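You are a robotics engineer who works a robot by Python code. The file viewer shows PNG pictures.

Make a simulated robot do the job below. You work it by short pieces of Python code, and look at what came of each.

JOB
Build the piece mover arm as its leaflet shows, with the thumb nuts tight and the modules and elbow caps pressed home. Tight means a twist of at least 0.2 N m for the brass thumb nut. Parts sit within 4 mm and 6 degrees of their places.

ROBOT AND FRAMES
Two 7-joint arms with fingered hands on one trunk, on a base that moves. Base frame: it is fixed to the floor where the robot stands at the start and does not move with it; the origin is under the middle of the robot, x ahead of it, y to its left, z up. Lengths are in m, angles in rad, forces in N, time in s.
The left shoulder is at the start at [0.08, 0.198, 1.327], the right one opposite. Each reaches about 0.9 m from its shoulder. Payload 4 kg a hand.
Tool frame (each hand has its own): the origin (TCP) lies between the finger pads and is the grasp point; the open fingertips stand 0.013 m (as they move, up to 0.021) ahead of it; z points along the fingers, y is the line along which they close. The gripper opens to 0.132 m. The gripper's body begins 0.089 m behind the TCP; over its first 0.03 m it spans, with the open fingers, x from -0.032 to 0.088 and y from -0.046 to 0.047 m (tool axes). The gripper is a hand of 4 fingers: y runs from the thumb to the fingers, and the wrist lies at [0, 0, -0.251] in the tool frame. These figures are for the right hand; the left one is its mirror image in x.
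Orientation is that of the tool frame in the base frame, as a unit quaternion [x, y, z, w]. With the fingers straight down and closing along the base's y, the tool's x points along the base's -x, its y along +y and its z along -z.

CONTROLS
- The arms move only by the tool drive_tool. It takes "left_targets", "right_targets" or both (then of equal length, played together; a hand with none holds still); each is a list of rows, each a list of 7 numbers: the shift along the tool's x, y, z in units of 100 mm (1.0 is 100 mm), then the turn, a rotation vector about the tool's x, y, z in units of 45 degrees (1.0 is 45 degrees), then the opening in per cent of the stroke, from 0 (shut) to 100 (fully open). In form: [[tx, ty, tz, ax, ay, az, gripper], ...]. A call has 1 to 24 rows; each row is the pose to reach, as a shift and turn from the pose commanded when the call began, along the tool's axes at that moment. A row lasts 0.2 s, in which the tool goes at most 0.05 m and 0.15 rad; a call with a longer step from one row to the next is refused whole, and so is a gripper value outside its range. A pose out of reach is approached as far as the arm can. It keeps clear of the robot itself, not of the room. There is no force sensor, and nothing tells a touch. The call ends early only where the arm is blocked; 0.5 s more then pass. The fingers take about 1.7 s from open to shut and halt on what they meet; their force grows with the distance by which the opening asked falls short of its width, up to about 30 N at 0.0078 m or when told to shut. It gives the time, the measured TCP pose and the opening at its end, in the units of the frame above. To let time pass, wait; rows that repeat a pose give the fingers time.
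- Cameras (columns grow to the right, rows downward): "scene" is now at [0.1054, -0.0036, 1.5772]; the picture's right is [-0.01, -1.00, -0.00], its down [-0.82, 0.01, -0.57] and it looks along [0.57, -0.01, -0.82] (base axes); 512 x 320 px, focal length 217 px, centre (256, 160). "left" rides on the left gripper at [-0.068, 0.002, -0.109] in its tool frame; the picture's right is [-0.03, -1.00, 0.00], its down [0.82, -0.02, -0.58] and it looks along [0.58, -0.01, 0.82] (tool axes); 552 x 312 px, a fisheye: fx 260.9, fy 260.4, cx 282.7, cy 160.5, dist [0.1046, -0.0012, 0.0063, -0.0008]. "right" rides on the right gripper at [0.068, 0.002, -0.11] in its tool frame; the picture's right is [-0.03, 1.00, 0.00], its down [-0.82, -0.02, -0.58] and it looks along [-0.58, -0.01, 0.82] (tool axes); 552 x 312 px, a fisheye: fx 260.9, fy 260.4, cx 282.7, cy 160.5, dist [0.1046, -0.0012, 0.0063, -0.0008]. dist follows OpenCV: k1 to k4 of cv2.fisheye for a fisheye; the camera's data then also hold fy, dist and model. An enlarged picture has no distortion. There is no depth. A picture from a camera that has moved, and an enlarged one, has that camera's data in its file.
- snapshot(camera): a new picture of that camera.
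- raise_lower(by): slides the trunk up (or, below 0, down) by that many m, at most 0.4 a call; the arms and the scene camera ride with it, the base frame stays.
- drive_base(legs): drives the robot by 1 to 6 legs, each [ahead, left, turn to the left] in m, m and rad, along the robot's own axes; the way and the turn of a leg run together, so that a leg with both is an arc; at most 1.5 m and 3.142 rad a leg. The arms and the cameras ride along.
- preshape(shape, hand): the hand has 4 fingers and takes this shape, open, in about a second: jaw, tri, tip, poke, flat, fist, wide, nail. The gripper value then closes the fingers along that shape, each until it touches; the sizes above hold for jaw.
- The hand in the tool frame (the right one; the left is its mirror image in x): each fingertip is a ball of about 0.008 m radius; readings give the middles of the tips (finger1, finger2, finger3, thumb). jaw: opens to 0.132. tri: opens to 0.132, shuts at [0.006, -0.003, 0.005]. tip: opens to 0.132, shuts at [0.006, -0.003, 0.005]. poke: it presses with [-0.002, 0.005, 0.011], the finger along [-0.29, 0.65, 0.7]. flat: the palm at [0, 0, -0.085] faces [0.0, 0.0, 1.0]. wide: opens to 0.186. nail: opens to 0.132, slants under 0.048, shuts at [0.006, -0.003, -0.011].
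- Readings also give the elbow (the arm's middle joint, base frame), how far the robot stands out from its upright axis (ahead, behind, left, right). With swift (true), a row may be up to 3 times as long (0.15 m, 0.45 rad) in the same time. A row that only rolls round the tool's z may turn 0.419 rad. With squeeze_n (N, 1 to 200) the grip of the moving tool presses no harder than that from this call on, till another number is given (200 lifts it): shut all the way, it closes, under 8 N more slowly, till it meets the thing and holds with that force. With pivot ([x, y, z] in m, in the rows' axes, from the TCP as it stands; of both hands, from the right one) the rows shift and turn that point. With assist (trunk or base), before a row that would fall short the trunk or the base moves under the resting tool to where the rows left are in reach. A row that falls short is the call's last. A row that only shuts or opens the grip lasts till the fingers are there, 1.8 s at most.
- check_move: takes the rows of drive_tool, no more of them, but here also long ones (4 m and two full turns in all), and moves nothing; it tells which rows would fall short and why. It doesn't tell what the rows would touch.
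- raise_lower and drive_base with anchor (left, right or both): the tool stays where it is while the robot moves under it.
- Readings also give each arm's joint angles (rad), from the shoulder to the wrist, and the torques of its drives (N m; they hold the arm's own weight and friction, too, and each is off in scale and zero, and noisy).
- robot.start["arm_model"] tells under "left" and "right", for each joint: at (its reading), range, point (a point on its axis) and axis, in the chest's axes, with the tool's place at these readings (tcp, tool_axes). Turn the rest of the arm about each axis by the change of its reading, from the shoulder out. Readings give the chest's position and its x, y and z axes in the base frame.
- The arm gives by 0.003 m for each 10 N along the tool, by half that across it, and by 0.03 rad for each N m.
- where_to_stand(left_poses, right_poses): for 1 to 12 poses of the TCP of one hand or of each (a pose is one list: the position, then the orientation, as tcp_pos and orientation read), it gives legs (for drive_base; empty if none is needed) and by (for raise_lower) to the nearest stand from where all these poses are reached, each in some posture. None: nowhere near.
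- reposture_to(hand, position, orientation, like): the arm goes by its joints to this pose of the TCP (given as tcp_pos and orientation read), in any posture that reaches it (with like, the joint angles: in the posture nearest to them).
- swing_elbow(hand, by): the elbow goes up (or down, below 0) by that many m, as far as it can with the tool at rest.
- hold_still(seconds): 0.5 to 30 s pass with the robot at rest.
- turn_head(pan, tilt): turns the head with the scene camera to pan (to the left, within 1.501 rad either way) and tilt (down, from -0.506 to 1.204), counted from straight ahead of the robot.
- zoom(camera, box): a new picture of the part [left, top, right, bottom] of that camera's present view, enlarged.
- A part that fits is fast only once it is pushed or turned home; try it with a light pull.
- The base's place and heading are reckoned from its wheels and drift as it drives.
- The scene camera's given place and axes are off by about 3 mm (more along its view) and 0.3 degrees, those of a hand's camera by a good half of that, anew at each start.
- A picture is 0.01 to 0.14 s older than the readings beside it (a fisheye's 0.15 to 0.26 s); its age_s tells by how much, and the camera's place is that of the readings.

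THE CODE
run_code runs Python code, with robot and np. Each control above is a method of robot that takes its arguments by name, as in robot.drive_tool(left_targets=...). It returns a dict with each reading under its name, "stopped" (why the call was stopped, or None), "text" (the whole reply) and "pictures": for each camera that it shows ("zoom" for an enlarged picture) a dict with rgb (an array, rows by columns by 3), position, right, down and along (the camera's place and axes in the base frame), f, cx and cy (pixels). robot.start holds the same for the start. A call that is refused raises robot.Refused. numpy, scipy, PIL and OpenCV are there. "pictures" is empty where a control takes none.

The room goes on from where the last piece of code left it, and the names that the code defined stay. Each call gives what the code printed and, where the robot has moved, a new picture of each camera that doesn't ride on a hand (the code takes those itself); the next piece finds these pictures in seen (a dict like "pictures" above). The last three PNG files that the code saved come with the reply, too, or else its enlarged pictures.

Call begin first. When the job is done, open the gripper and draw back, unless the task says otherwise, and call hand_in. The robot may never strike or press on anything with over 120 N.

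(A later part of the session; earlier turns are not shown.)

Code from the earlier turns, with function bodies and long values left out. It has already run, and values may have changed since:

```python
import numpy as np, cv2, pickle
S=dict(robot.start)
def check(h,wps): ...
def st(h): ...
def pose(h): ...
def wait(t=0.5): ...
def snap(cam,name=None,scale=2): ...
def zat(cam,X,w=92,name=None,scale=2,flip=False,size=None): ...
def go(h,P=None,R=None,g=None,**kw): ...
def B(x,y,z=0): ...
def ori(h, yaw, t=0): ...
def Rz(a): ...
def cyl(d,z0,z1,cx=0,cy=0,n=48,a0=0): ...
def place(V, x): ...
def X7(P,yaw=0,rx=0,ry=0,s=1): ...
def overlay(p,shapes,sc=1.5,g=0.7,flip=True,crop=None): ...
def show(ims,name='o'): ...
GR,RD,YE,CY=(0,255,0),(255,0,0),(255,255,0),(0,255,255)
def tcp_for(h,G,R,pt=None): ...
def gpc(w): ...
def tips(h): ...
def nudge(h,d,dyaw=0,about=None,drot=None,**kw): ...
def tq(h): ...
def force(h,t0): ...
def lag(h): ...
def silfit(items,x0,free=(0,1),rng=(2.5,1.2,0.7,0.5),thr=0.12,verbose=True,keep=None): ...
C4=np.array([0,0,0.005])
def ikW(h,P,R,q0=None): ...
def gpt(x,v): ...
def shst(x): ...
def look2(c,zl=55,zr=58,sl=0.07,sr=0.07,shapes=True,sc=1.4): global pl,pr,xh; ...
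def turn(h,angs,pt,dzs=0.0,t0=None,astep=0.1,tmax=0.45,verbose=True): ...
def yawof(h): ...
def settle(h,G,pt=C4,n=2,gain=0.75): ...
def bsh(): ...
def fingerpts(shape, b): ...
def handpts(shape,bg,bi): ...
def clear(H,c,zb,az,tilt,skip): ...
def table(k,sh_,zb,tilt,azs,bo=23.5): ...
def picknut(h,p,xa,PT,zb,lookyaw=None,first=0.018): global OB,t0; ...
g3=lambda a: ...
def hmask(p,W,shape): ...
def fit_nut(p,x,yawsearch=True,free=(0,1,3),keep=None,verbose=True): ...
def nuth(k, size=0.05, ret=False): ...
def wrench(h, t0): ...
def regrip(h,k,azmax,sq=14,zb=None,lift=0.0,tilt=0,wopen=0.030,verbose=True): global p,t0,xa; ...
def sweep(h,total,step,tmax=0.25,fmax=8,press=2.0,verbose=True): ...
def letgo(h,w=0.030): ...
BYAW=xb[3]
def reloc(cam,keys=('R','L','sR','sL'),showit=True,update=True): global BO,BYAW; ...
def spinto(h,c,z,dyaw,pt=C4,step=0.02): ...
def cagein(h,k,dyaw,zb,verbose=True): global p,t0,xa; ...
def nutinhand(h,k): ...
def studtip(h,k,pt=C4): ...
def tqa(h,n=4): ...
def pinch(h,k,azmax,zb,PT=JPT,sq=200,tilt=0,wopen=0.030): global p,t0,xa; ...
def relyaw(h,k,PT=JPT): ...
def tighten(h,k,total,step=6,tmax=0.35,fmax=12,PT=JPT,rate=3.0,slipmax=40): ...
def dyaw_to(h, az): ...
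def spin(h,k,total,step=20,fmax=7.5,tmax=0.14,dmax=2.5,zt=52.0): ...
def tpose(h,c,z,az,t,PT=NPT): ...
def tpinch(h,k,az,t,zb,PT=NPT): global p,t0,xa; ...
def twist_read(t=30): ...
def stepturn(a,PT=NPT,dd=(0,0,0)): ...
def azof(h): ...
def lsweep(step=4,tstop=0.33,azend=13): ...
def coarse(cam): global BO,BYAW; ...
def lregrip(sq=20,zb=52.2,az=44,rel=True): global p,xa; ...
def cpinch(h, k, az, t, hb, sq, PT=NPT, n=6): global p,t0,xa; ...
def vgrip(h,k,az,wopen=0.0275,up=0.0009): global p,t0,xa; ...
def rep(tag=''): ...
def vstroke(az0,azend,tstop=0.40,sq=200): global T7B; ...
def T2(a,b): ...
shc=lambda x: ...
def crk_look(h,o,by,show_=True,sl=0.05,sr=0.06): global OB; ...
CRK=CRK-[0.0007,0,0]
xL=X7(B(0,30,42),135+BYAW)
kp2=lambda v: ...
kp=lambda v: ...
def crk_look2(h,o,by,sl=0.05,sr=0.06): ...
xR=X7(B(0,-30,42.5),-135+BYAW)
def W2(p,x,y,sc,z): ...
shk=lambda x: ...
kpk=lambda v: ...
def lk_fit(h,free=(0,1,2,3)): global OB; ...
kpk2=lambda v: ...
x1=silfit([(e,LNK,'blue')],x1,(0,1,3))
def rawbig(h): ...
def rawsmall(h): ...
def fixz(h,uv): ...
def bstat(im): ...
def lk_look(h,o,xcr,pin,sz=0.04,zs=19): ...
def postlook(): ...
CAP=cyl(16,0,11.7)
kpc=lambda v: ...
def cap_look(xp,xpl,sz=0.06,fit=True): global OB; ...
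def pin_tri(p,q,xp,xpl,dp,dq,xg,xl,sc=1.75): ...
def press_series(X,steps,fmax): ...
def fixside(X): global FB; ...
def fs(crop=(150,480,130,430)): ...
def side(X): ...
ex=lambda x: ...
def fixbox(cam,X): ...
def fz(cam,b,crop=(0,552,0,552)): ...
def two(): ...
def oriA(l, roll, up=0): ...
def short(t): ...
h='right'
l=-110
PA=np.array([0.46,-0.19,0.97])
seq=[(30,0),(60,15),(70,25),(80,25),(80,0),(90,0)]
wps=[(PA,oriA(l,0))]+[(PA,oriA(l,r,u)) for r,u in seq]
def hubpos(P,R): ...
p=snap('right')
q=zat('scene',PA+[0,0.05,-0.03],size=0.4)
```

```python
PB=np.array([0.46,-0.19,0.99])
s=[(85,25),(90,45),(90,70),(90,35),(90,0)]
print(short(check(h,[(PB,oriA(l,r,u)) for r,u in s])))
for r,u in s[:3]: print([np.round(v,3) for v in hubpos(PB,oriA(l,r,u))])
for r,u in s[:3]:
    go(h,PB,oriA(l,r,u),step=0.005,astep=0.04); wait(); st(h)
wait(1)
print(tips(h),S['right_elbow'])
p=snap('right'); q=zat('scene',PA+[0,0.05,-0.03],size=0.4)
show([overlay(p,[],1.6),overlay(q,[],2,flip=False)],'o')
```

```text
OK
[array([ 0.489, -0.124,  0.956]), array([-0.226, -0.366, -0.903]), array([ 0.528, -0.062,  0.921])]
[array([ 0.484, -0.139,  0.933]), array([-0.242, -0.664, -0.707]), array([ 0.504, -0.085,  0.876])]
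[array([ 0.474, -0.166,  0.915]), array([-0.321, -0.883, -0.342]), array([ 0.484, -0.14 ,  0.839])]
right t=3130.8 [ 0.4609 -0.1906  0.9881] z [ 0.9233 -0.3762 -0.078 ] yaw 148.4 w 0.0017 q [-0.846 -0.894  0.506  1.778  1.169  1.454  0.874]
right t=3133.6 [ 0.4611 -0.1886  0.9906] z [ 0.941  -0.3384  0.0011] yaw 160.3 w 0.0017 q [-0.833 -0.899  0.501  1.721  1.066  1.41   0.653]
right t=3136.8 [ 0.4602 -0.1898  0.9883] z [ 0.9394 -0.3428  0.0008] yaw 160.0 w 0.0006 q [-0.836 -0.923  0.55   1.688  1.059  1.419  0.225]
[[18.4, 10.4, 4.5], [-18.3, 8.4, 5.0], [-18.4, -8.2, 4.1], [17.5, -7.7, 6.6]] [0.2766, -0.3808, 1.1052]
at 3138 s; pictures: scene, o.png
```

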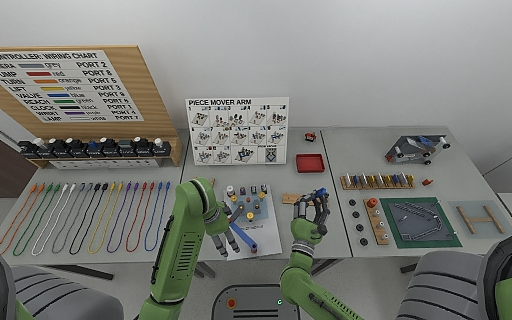

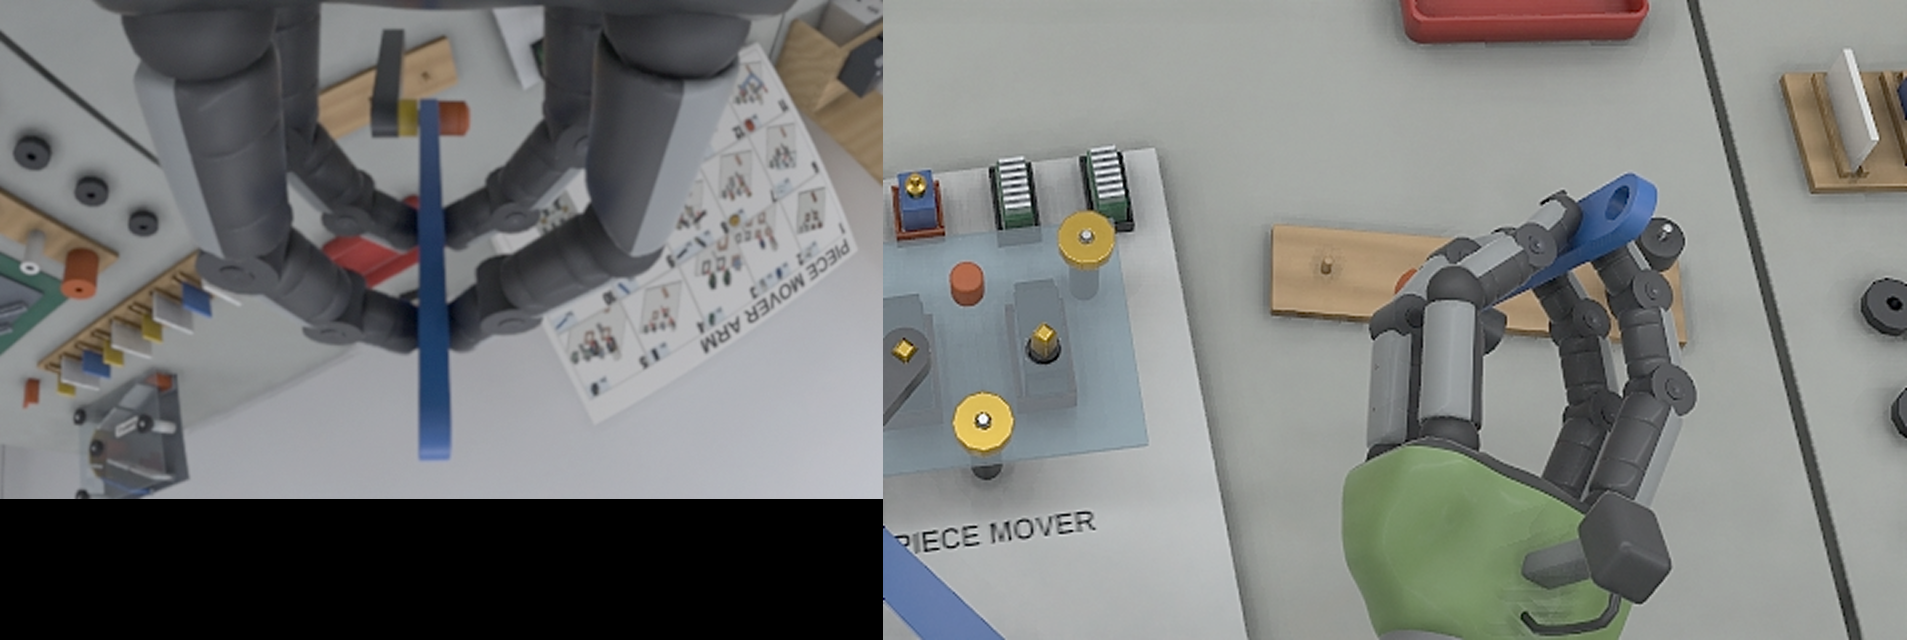

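```python
go(h,PB,oriA(l,90,0),astep=0.04); wait(); st(h)
PC=np.array([0.46,-0.19,0.935]); print(short(check(h,[(PC,oriA(l,90,0))])))
print(tips(h),S['right_elbow'])
p=snap('right'); q=zat('scene',PB+[0,0.05,-0.01],size=0.4)
show([overlay(p,[],1.6),overlay(q,[],2,flip=False)],'o')
```

```text
right t=3145.5 [ 0.4611 -0.1897  0.99  ] z [ 0.9403 -0.3402 -0.0003] yaw -15.5 w 0.0015 q [-0.829 -0.85   0.408  1.78   1.073  1.403  1.426]
OK
[[18.4, 10.4, 4.5], [-18.8, 10.3, 4.9], [-18.4, -8.2, 4.1], [18.1, -8.4, 4.9]] [0.2764, -0.3878, 1.0967]
at 3146 s; pictures: scene, o.png
```

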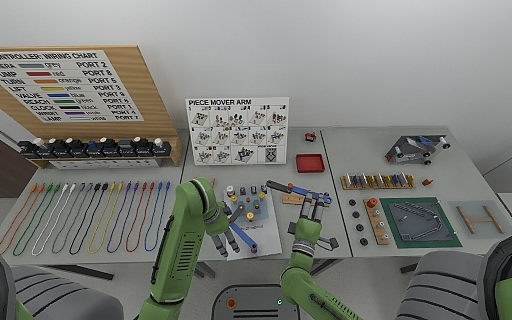

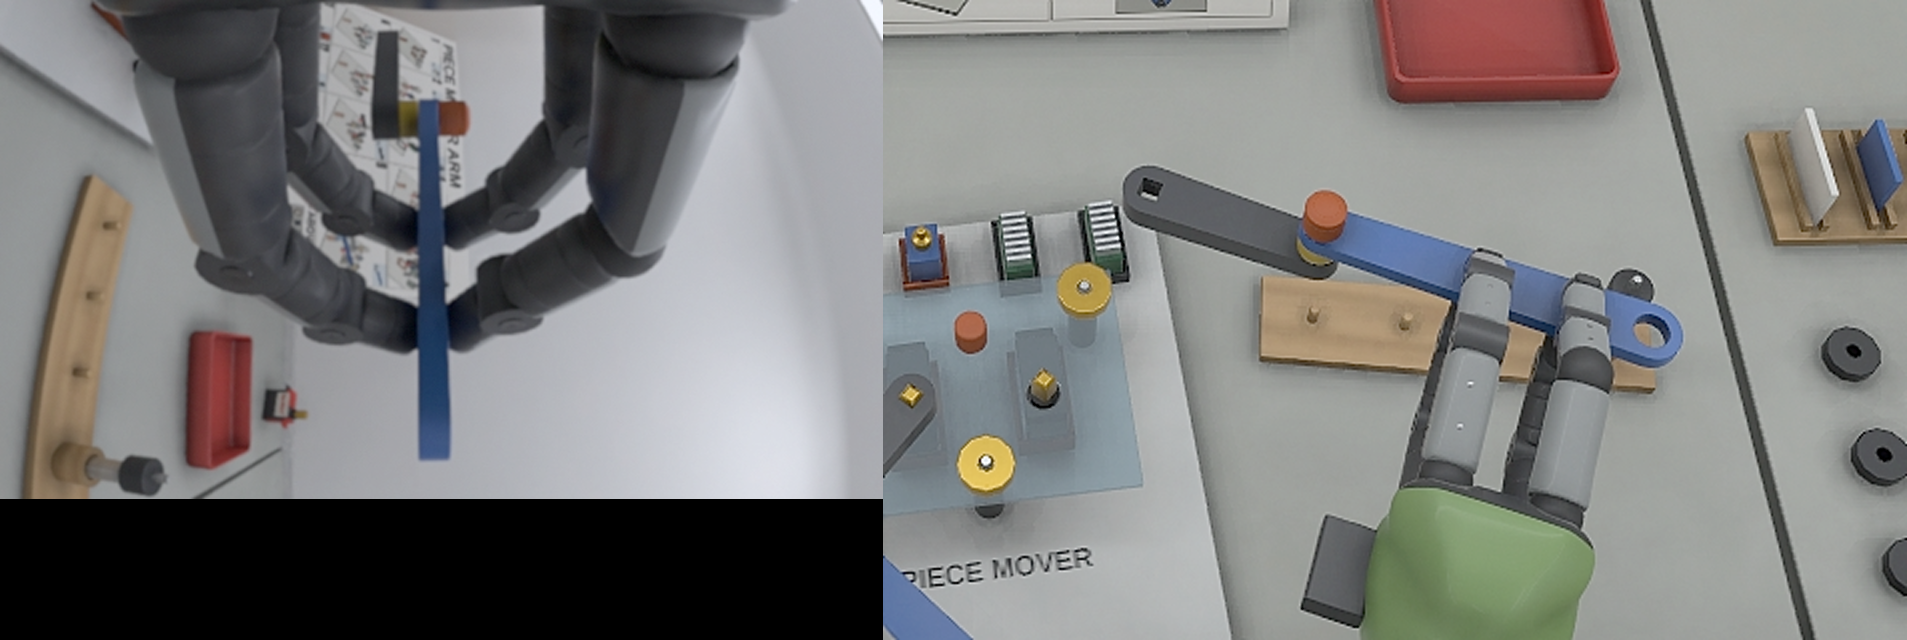

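```python
go(h,PC,oriA(l,90,0),step=0.008); wait(); st(h)
for n in ['CRK','CRH','CRHB','CRP','CRP2','LNK','LH1','LH2','SHB','CAP','POST','PH']:
    A=globals()[n]; print(n,(A.min(0)*1000).round(1),(A.max(0)*1000).round(1))
print(xR,xL,x1)
xt=X7(B(0,-30,42),-135+BYAW); G=gpt(xt,[30,0,8]); print('G place',G)
for Gp,yw in [([0.50,-0.08,0.922],-110),([0.50,-0.11,0.922],-110),([0.48,-0.12,0.922],-110),([0.46,-0.12,0.922],-110),(G+[0,0,0.04],-128.4),(G,-128.4)]:
    R=ori('left',yw,0); P=tcp_for('left',Gp,R,C4)
    print(np.round(Gp,3),yw,ikW('left',P,R),short(check('left',[(np.array([0.42,0.0,1.0]),ori('left',-90,0)),(P+[0,0,0.06],R),(P,R)])))
print(robot.start['arm_model']['left'].keys() if isinstance(robot.start['arm_model']['left'],dict) else '')
```

```text
right t=3147.8 [ 0.4604 -0.1889  0.9335] z [ 0.9403 -0.3402  0.0018] yaw -60.5 w 0.0017 q [-0.836 -0.738  0.325  1.606  1.007  1.435  1.569]
CRK [-11. -11.   0.] [79. 11. 12.]
CRH [-4.2 -4.2 12. ] [ 4.2  4.2 12. ]
CRHB [-4.2 -4.2  0. ] [4.2 4.2 0. ]
CRP [66. -4. 12.] [74.   4.  27.5]
CRP2 [66. -4. 19.] [74.   4.  34.5]
LNK [ -9.2 -11.8   0. ] [136.8  11.8   7. ]
LH1 [-4.4 -4.4  7. ] [4.4 4.4 7. ]
LH2 [118.3  -6.7   7. ] [131.7   6.7   7. ]
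SHB [-5.7 -5.7 42. ] [ 5.7  5.7 57.2]
CAP [-8. -8.  0.] [ 8.   8.  11.7]
POST [-11.2 -11.2   0. ] [11.2 11.2 54. ]
PH [-6.9 -6.9 54. ] [ 6.9  6.9 54. ]
[   0.4975   -0.0104    0.8305 -128.422     0.        0.        1.    ] [  0.4906   0.0492   0.83   141.578    0.       0.       1.    ] [   0.4364    0.0946    0.842  -134.1172    0.        0.        1.    ]
G place [ 0.4788 -0.0339  0.838 ]
[ 0.5   -0.08   0.922] -110 (array([-0.6611,  0.1189,  0.6072,  1.1989,  2.1601,  2.496 , -0.669 ]), np.float64(8.486894232230976e-06)) OK
[ 0.5   -0.11   0.922] -110 (array([-0.7108,  0.2112,  0.5386,  1.1556,  2.1905,  2.4561, -0.589 ]), np.float64(9.069545135123254e-06)) OK
[ 0.48  -0.12   0.922] -110 (array([-0.7549,  0.1751,  0.5597,  1.1814,  2.174 ,  2.478 , -0.5614]), np.float64(8.648111672608226e-06)) OK
[ 0.46  -0.12   0.922] -110 (array([-0.7851,  0.11  ,  0.6015,  1.2208,  2.1485,  2.5114, -0.5567]), np.float64(8.118671276974386e-06)) OK
[ 0.479 -0.034  0.878] -128.4 (array([-0.6045, -0.0565,  0.6116,  1.3004,  2.2585,  2.3616, -0.9483]), np.float64(6.986292231772071e-06)) OK
[ 0.479 -0.034  0.838] -128.4 (array([-0.6045, -0.0168,  0.4914,  1.2808,  2.3703,  2.1908, -0.8365]), np.float64(6.4842735136403246e-06)) OK
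dict_keys(['at', 'range', 'point', 'axis', 'slides', 'tcp', 'tool_axes'])
at 3148 s; pictures: scene
```

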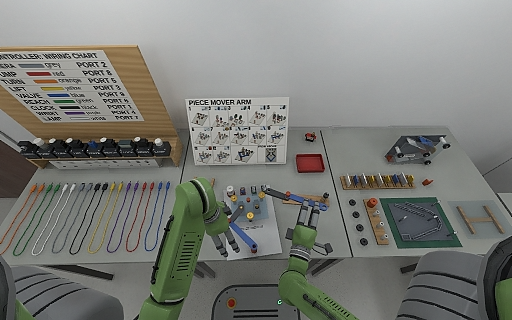

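```python
PC=np.array([0.45,-0.23,0.92]); print(short(check('right',[(PC,oriA(l,90,0))])))
go('right',PC,oriA(l,90,0),step=0.008); wait(); st('right')
P,R=pose('right'); pin=P+R.apply([-0.080,0,0.005])
az=-112; xc=X7(pin+[0,0,-0.0035-0.019]-0.07*np.array([np.cos(np.radians(az)),np.sin(np.radians(az)),0]),az); print(xc)
G=gpt(xc,[30,0,8]); Rg=ori('left',az,0); Pg=tcp_for('left',G,Rg,C4)
wps=[(np.array([0.42,0.07,1.0]),ori('left',-80,4)),(Pg+[0,0,0.07],Rg)]
print(short(check('left',wps)))
go('left',*wps[0],g=gpc(0.06)); go('left',*wps[1],step=0.025); wait(); st('left')
p=snap('left'); q=zat('scene',G,size=0.4)
show([overlay(p,[],1.6),overlay(q,[],2,flip=False)],'o')
```

```text
OK
right t=3149.9 [ 0.4486 -0.2298  0.9198] z [ 0.9403 -0.3402 -0.0003] yaw -15.5 w 0.0017 q [-0.607 -0.78   0.276  1.609  0.929  1.208  1.796]
[   0.5068   -0.0914    0.8976 -112.        0.        0.        1.    ]
OK
left t=3154.5 [ 0.4946 -0.1197  0.9807] z [ 0.001  -0.0018 -1.    ] yaw 68.1 w 0.0603 q [-0.733  0.054  1.03   0.81   2.217  2.423 -0.576]
at 3155 s; pictures: scene, o.png
```

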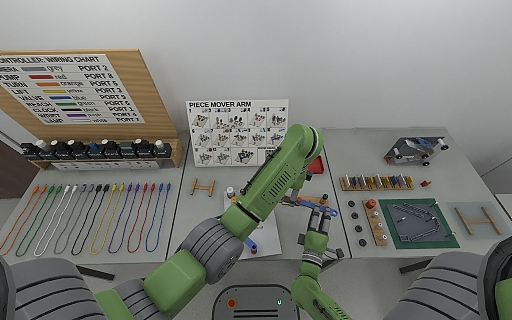

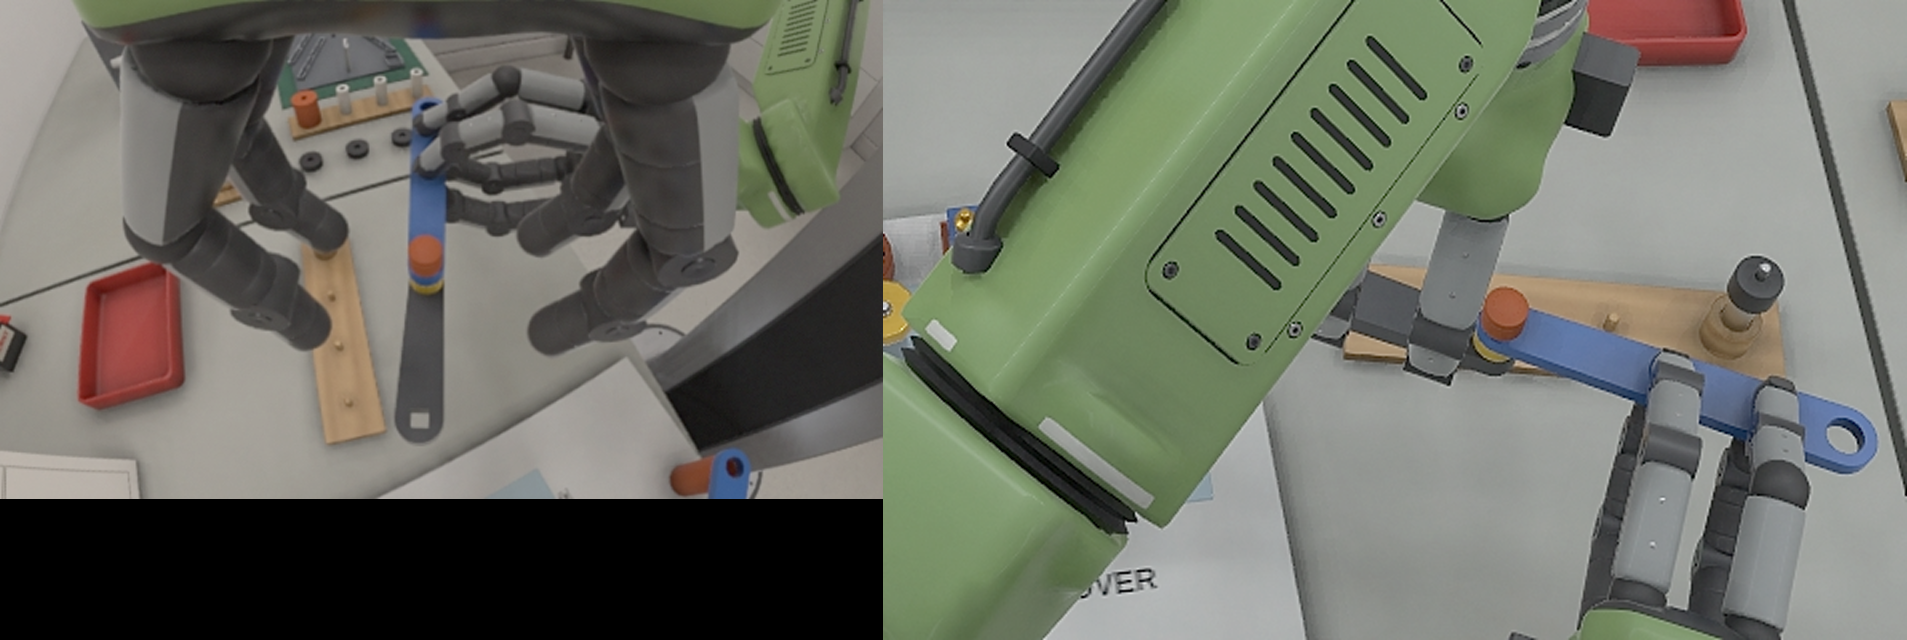

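```python
COL=cyl(9,12,19)+np.array([0.070,0,0]) if False else None
p=zat('left',gpt(xc,[30,0,8]),size=0.13); q=zat('right',gpt(xc,[40,0,8]),size=0.09)
show([overlay(p,shc(xc)[:3],1.7),overlay(q,shc(xc)[:3],1.7)],'o')
```

```text
at 3155 s; pictures: o.png
```

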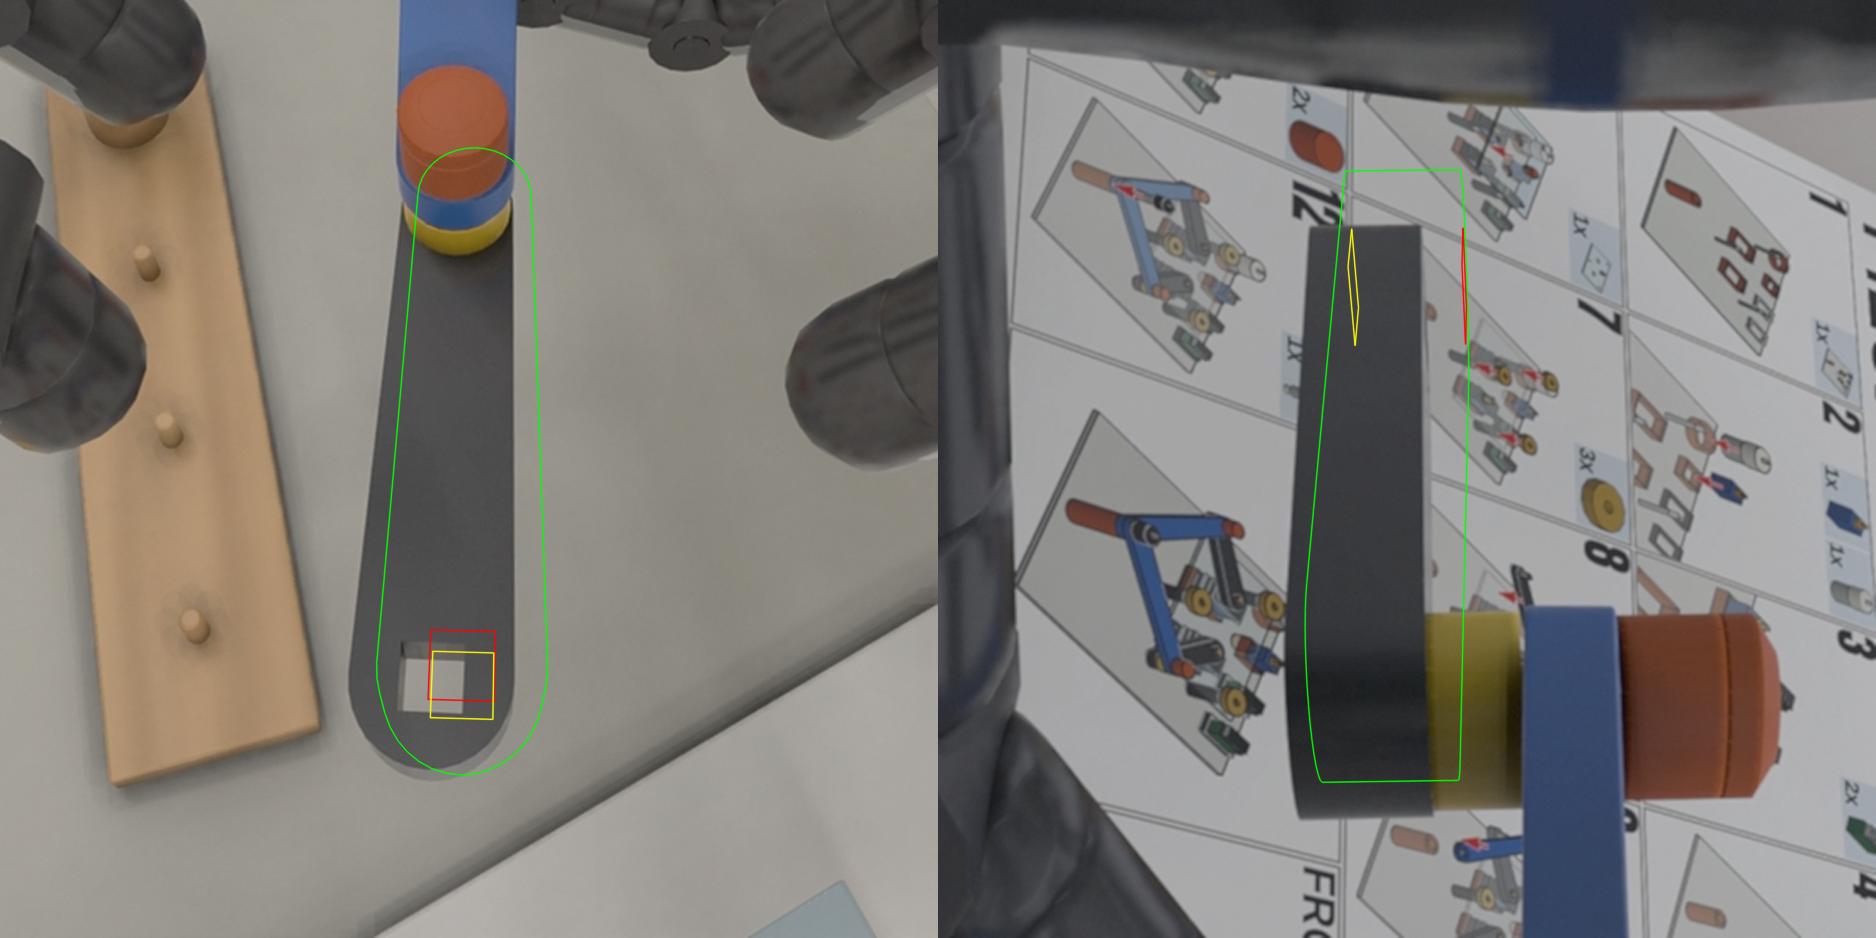

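```python
x0=xc.copy(); x0[:3]+=Rz(az).apply([0,0.0036,-0.004]); x0[3]-=1
xc1=silfit([(p,CRK,'dark',1,lambda v:v[0]<58),(q,CRK,'dark',1,lambda v:v[0]<58 or v[2]<1)],x0,(0,1,2,3,4,5))
xc2=silfit([(p,CRK,'dark',1,lambda v:v[0]<58)],xc1,(0,1,2,3))
xc3=silfit([(p,CRK,'dark',1,lambda v:v[0]<58)],xc1,(0,1,3))
show([overlay(p,shc(xc3)[:3]+[(place(CAP+[0.07,0,0.0275],xc3),CY)],1.7),overlay(q,shc(xc1)[:3],1.7)],'o')
```

```text
fit [509.8 -94.  893.6] ang [-113.1   -1.3    1. ] s 1.000 d [-0.3 -1.3 -0. ] n 246/370 med 0.06
fit [509.9 -94.3 891. ] ang [-113.1   -1.3    1. ] s 1.000 d [ 0.1 -0.3 -2.6] n 189/210 med 0.01
fit [510.1 -93.9 893.6] ang [-113.3   -1.3    1. ] s 1.000 d [0.3 0.  0. ] n 160/210 med 0.17
at 3155 s; pictures: o.png
```

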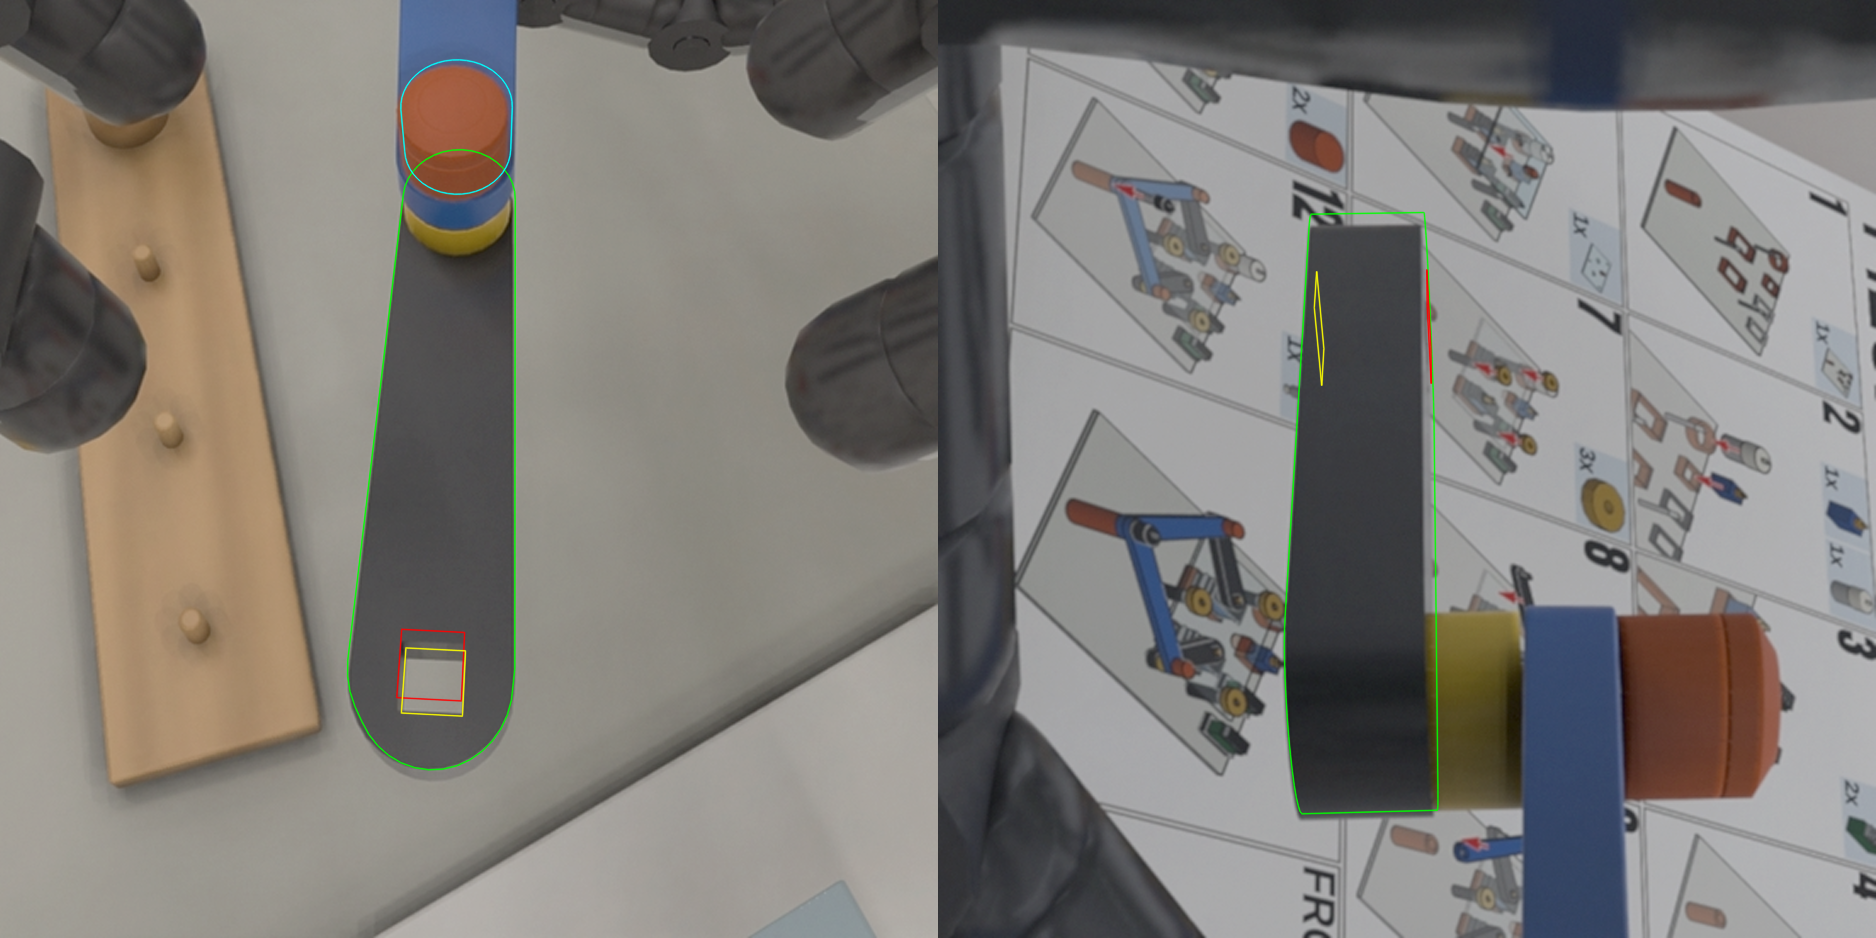

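```python
xc=xc1.copy(); xc[:3]=gpt(xc1,[-1.2,0,-0.8]); 
G=gpt(xc,[30,0,7.5]); Rg=ori('left',xc[3],0); Pg=tcp_for('left',G,Rg,C4)
h='left'
go(h,Pg+[0,0,0.02],Rg,g=gpc(0.045),step=0.015); wait(); go(h,Pg,Rg,step=0.005); wait(); print(lag(h)); st(h); print(tips(h))
p=zat('left',gpt(xc,[30,0,8]),size=0.13); q=zat('right',gpt(xc,[40,0,8]),size=0.11)
xc3=silfit([(p,CRK,'dark',1,lambda v:v[0]<3 or 24<v[0]<36)],xc,(0,1,3))
show([overlay(p,shc(xc)[:3]+[(place(CAP+[0.07,0,0.0275],xc),CY)],1.7),overlay(q,shc(xc)[:3],1.7)],'o')
```

```text
[-0.3882 -0.0862  2.803 ]
left t=3158.8 [ 0.4983 -0.1204  0.9089] z [ 0.0036 -0.0026 -1.    ] yaw 66.9 w 0.0448 q [-0.731  0.105  0.799  0.846  2.381  2.173 -0.435]
[[-18.1, 30.3, 6.4], [18.0, 29.9, 5.5], [17.9, -31.2, 5.1], [-17.0, -29.7, 5.6]]
fit [510.5 -94.7 892.8] ang [-113.    -1.3    1. ] s 1.000 d [ 0.2 -1.8  0. ] n 52/98 med 0.12
at 3159 s; pictures: scene, o.png
```

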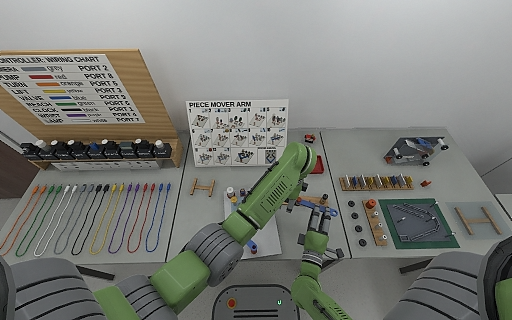

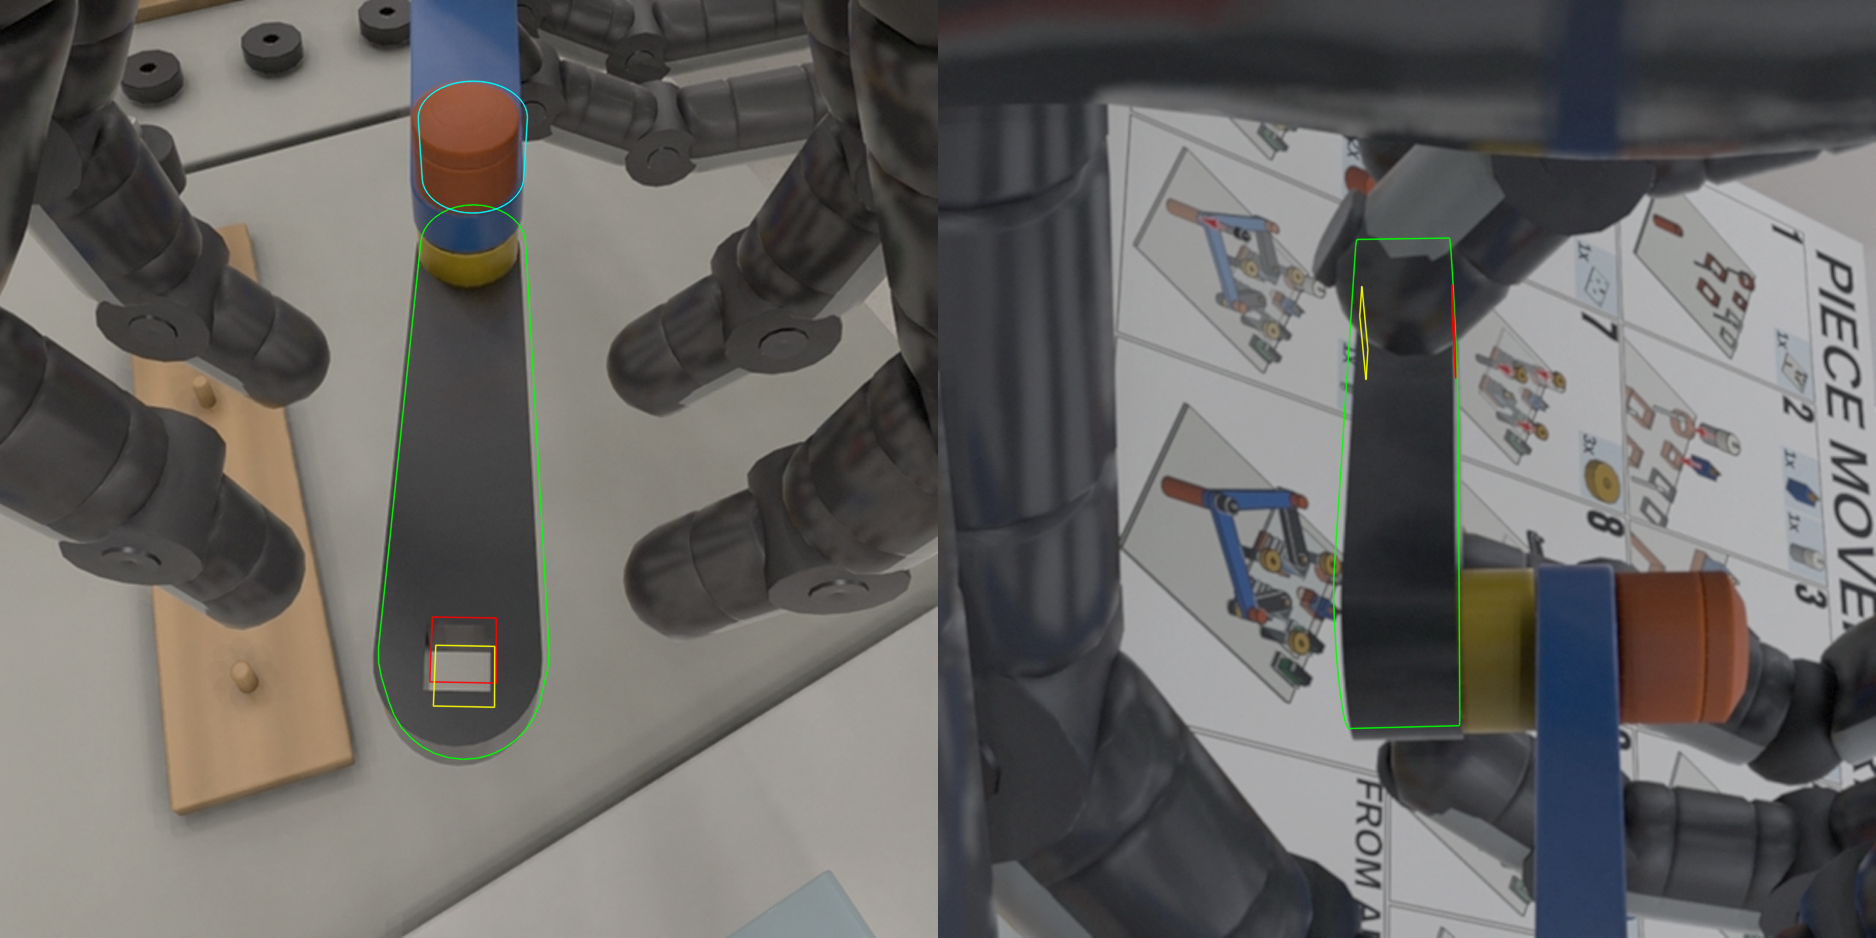

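```python
def sph(c,r=0.008):
    u=np.random.RandomState(0).normal(size=(400,3)); return np.array(c)+r*u/np.linalg.norm(u,axis=1)[:,None]
def tipsW(h):
    P,R=pose(h); return P+R.apply(np.array(S[h+'_fingertips']))
T=tipsW('left'); print((T*1000).round(1))
xq=silfit([(q,CRK,'dark',1,lambda v:v[0]>22 and (v[0]<58 or v[2]<1))],xc,(2,))
show([overlay(p,[(sph(t),CY) for t in T],1.7),overlay(q,[(sph(t),CY) for t in T]+shc(xq)[:1],1.7)],'o')
```

```text
[[ 477.5  -91.9  902.4]
 [ 463.7 -125.2  903.3]
 [ 519.9 -149.1  904. ]
 [ 532.3 -116.5  903.4]]
fit [510.3 -92.9 893.6] ang [-113.1   -1.3    1. ] s 1.000 d [0.  0.  0.8] n 56/91 med 0.05
at 3159 s; pictures: o.png
```

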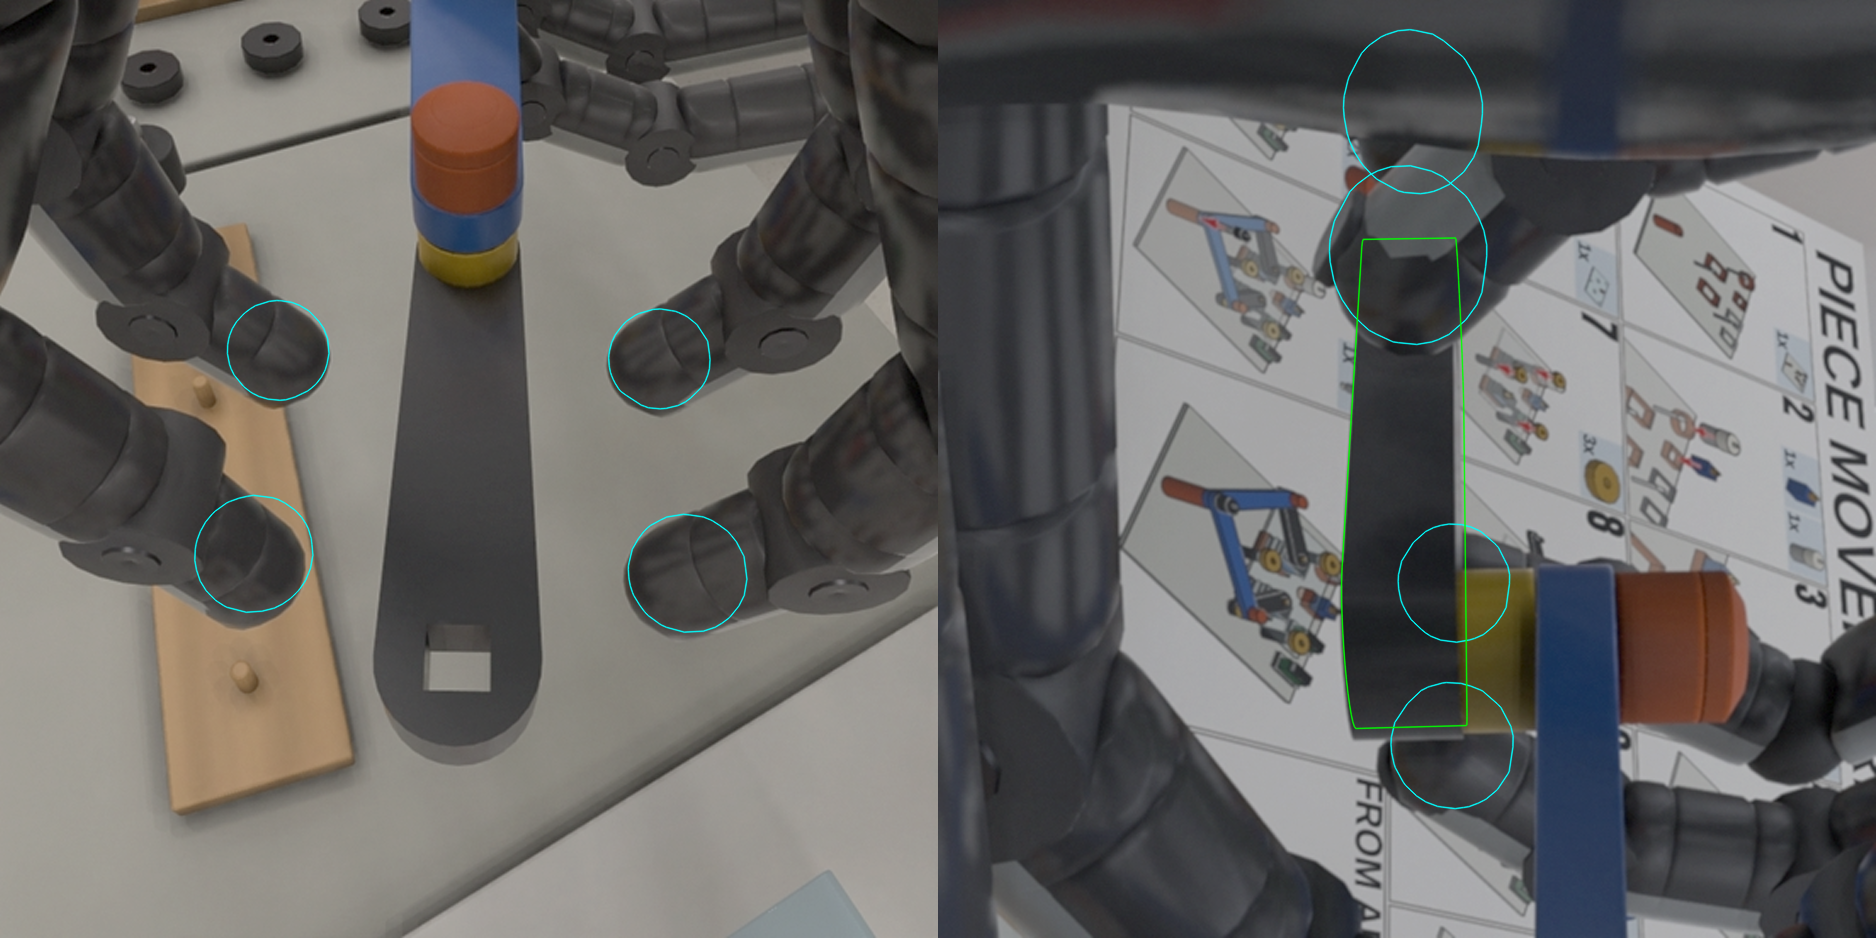

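```python
nudge(h,Rz(xc[3]).apply([0,0.0006,-0.0015]),drot=(-1.1,0.8),about=G,step=0.002); wait(); print(lag(h),tipsW(h).mean(0))
t0=tq(h); t0r=tq('right')
go(h,g=gpc(0.028),squeeze_n=5); wait(0.6); print(tips(h))
go(h,g=0,squeeze_n=5); wait(1.5); print(tips(h),force(h,t0).round(1),force('right',t0r).round(1))
go(h,g=0,squeeze_n=22); wait(1.0); print(tips(h),force(h,t0).round(1),force('right',t0r).round(1))
p=zat('left',gpt(xc,[30,0,8]),size=0.13); q=zat('right',gpt(xc,[40,0,8]),size=0.11)
T=tipsW('left'); print((T*1000).round(1))
show([overlay(p,[],1.7),overlay(q,[(sph(t),CY) for t in T],1.7)],'o')
```

```text
[-1.6134 -0.9495  2.8044] [ 0.4977 -0.1218  0.9018]
[[-18.8, 21.8, 5.1], [18.7, 22.1, 5.1], [17.9, -22.1, 5.6], [-18.4, -22.0, 6.2]]
[[-18.0, 15.5, 5.7], [18.5, 14.9, 5.0], [17.5, -14.8, 4.9], [-17.9, -12.9, 6.0]] [0.  0.5 0.8] [-0.1 -0.3 -0. ]
[[-18.1, 14.6, 4.4], [17.9, 13.9, 5.7], [18.8, -13.9, 4.5], [-17.6, -12.3, 4.9]] [-0.   0.   1.3] [ 0.1 -0.2 -0.3]
[[ 491.3  -99.1  902. ]
 [ 477.7 -132.5  901.5]
 [ 503.  -144.2  902.5]
 [ 515.8 -110.2  901.4]]
at 3166 s; pictures: scene, o.png
```

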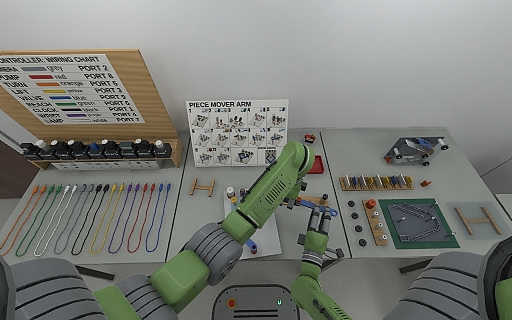

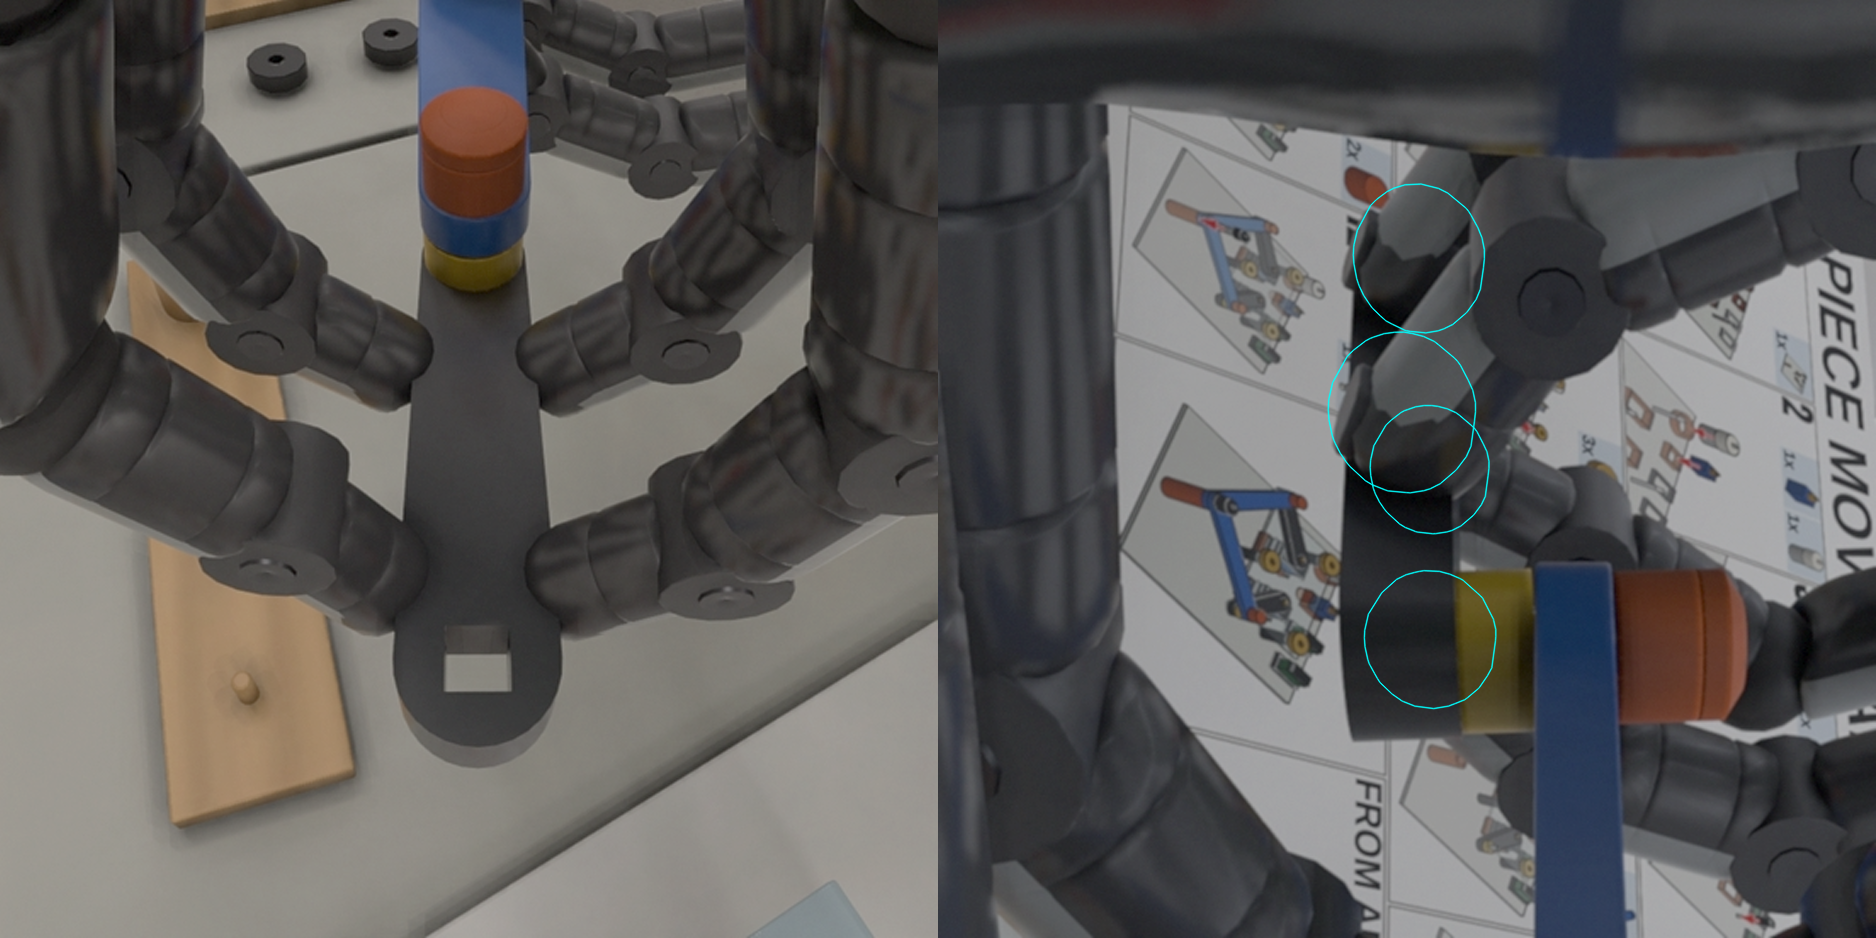

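```python
go('right',g=0,squeeze_n=4); wait(0.6)
go('right',g=gpc(0.012),squeeze_n=4); wait(1.0); print(tips('right'),tips('left'))
a=zat('left',gpt(xc,[30,0,8]),size=0.13)
go('right',g=gpc(0.030),squeeze_n=4); wait(1.0); print(tips('right'),tips('left'))
p=zat('left',gpt(xc,[30,0,8]),size=0.13); q=snap('right')
show([overlay(p,[],1.7),overlay(q,[],1.7)],'o')
```

```text
[[17.8, 14.7, 5.6], [-17.8, 14.2, 6.4], [-18.2, -13.9, 4.7], [17.7, -14.0, 5.2]] [[-18.1, 14.6, 4.4], [17.9, 13.9, 5.7], [18.8, -13.9, 4.5], [-17.6, -12.3, 4.9]]
[[18.1, 23.2, 6.0], [-18.4, 22.9, 5.6], [-18.5, -22.6, 5.3], [18.5, -23.4, 5.2]] [[-18.1, 14.6, 4.4], [17.9, 13.9, 5.7], [18.8, -13.9, 4.5], [-17.6, -12.3, 4.9]]
at 3172 s; pictures: scene, o.png
```

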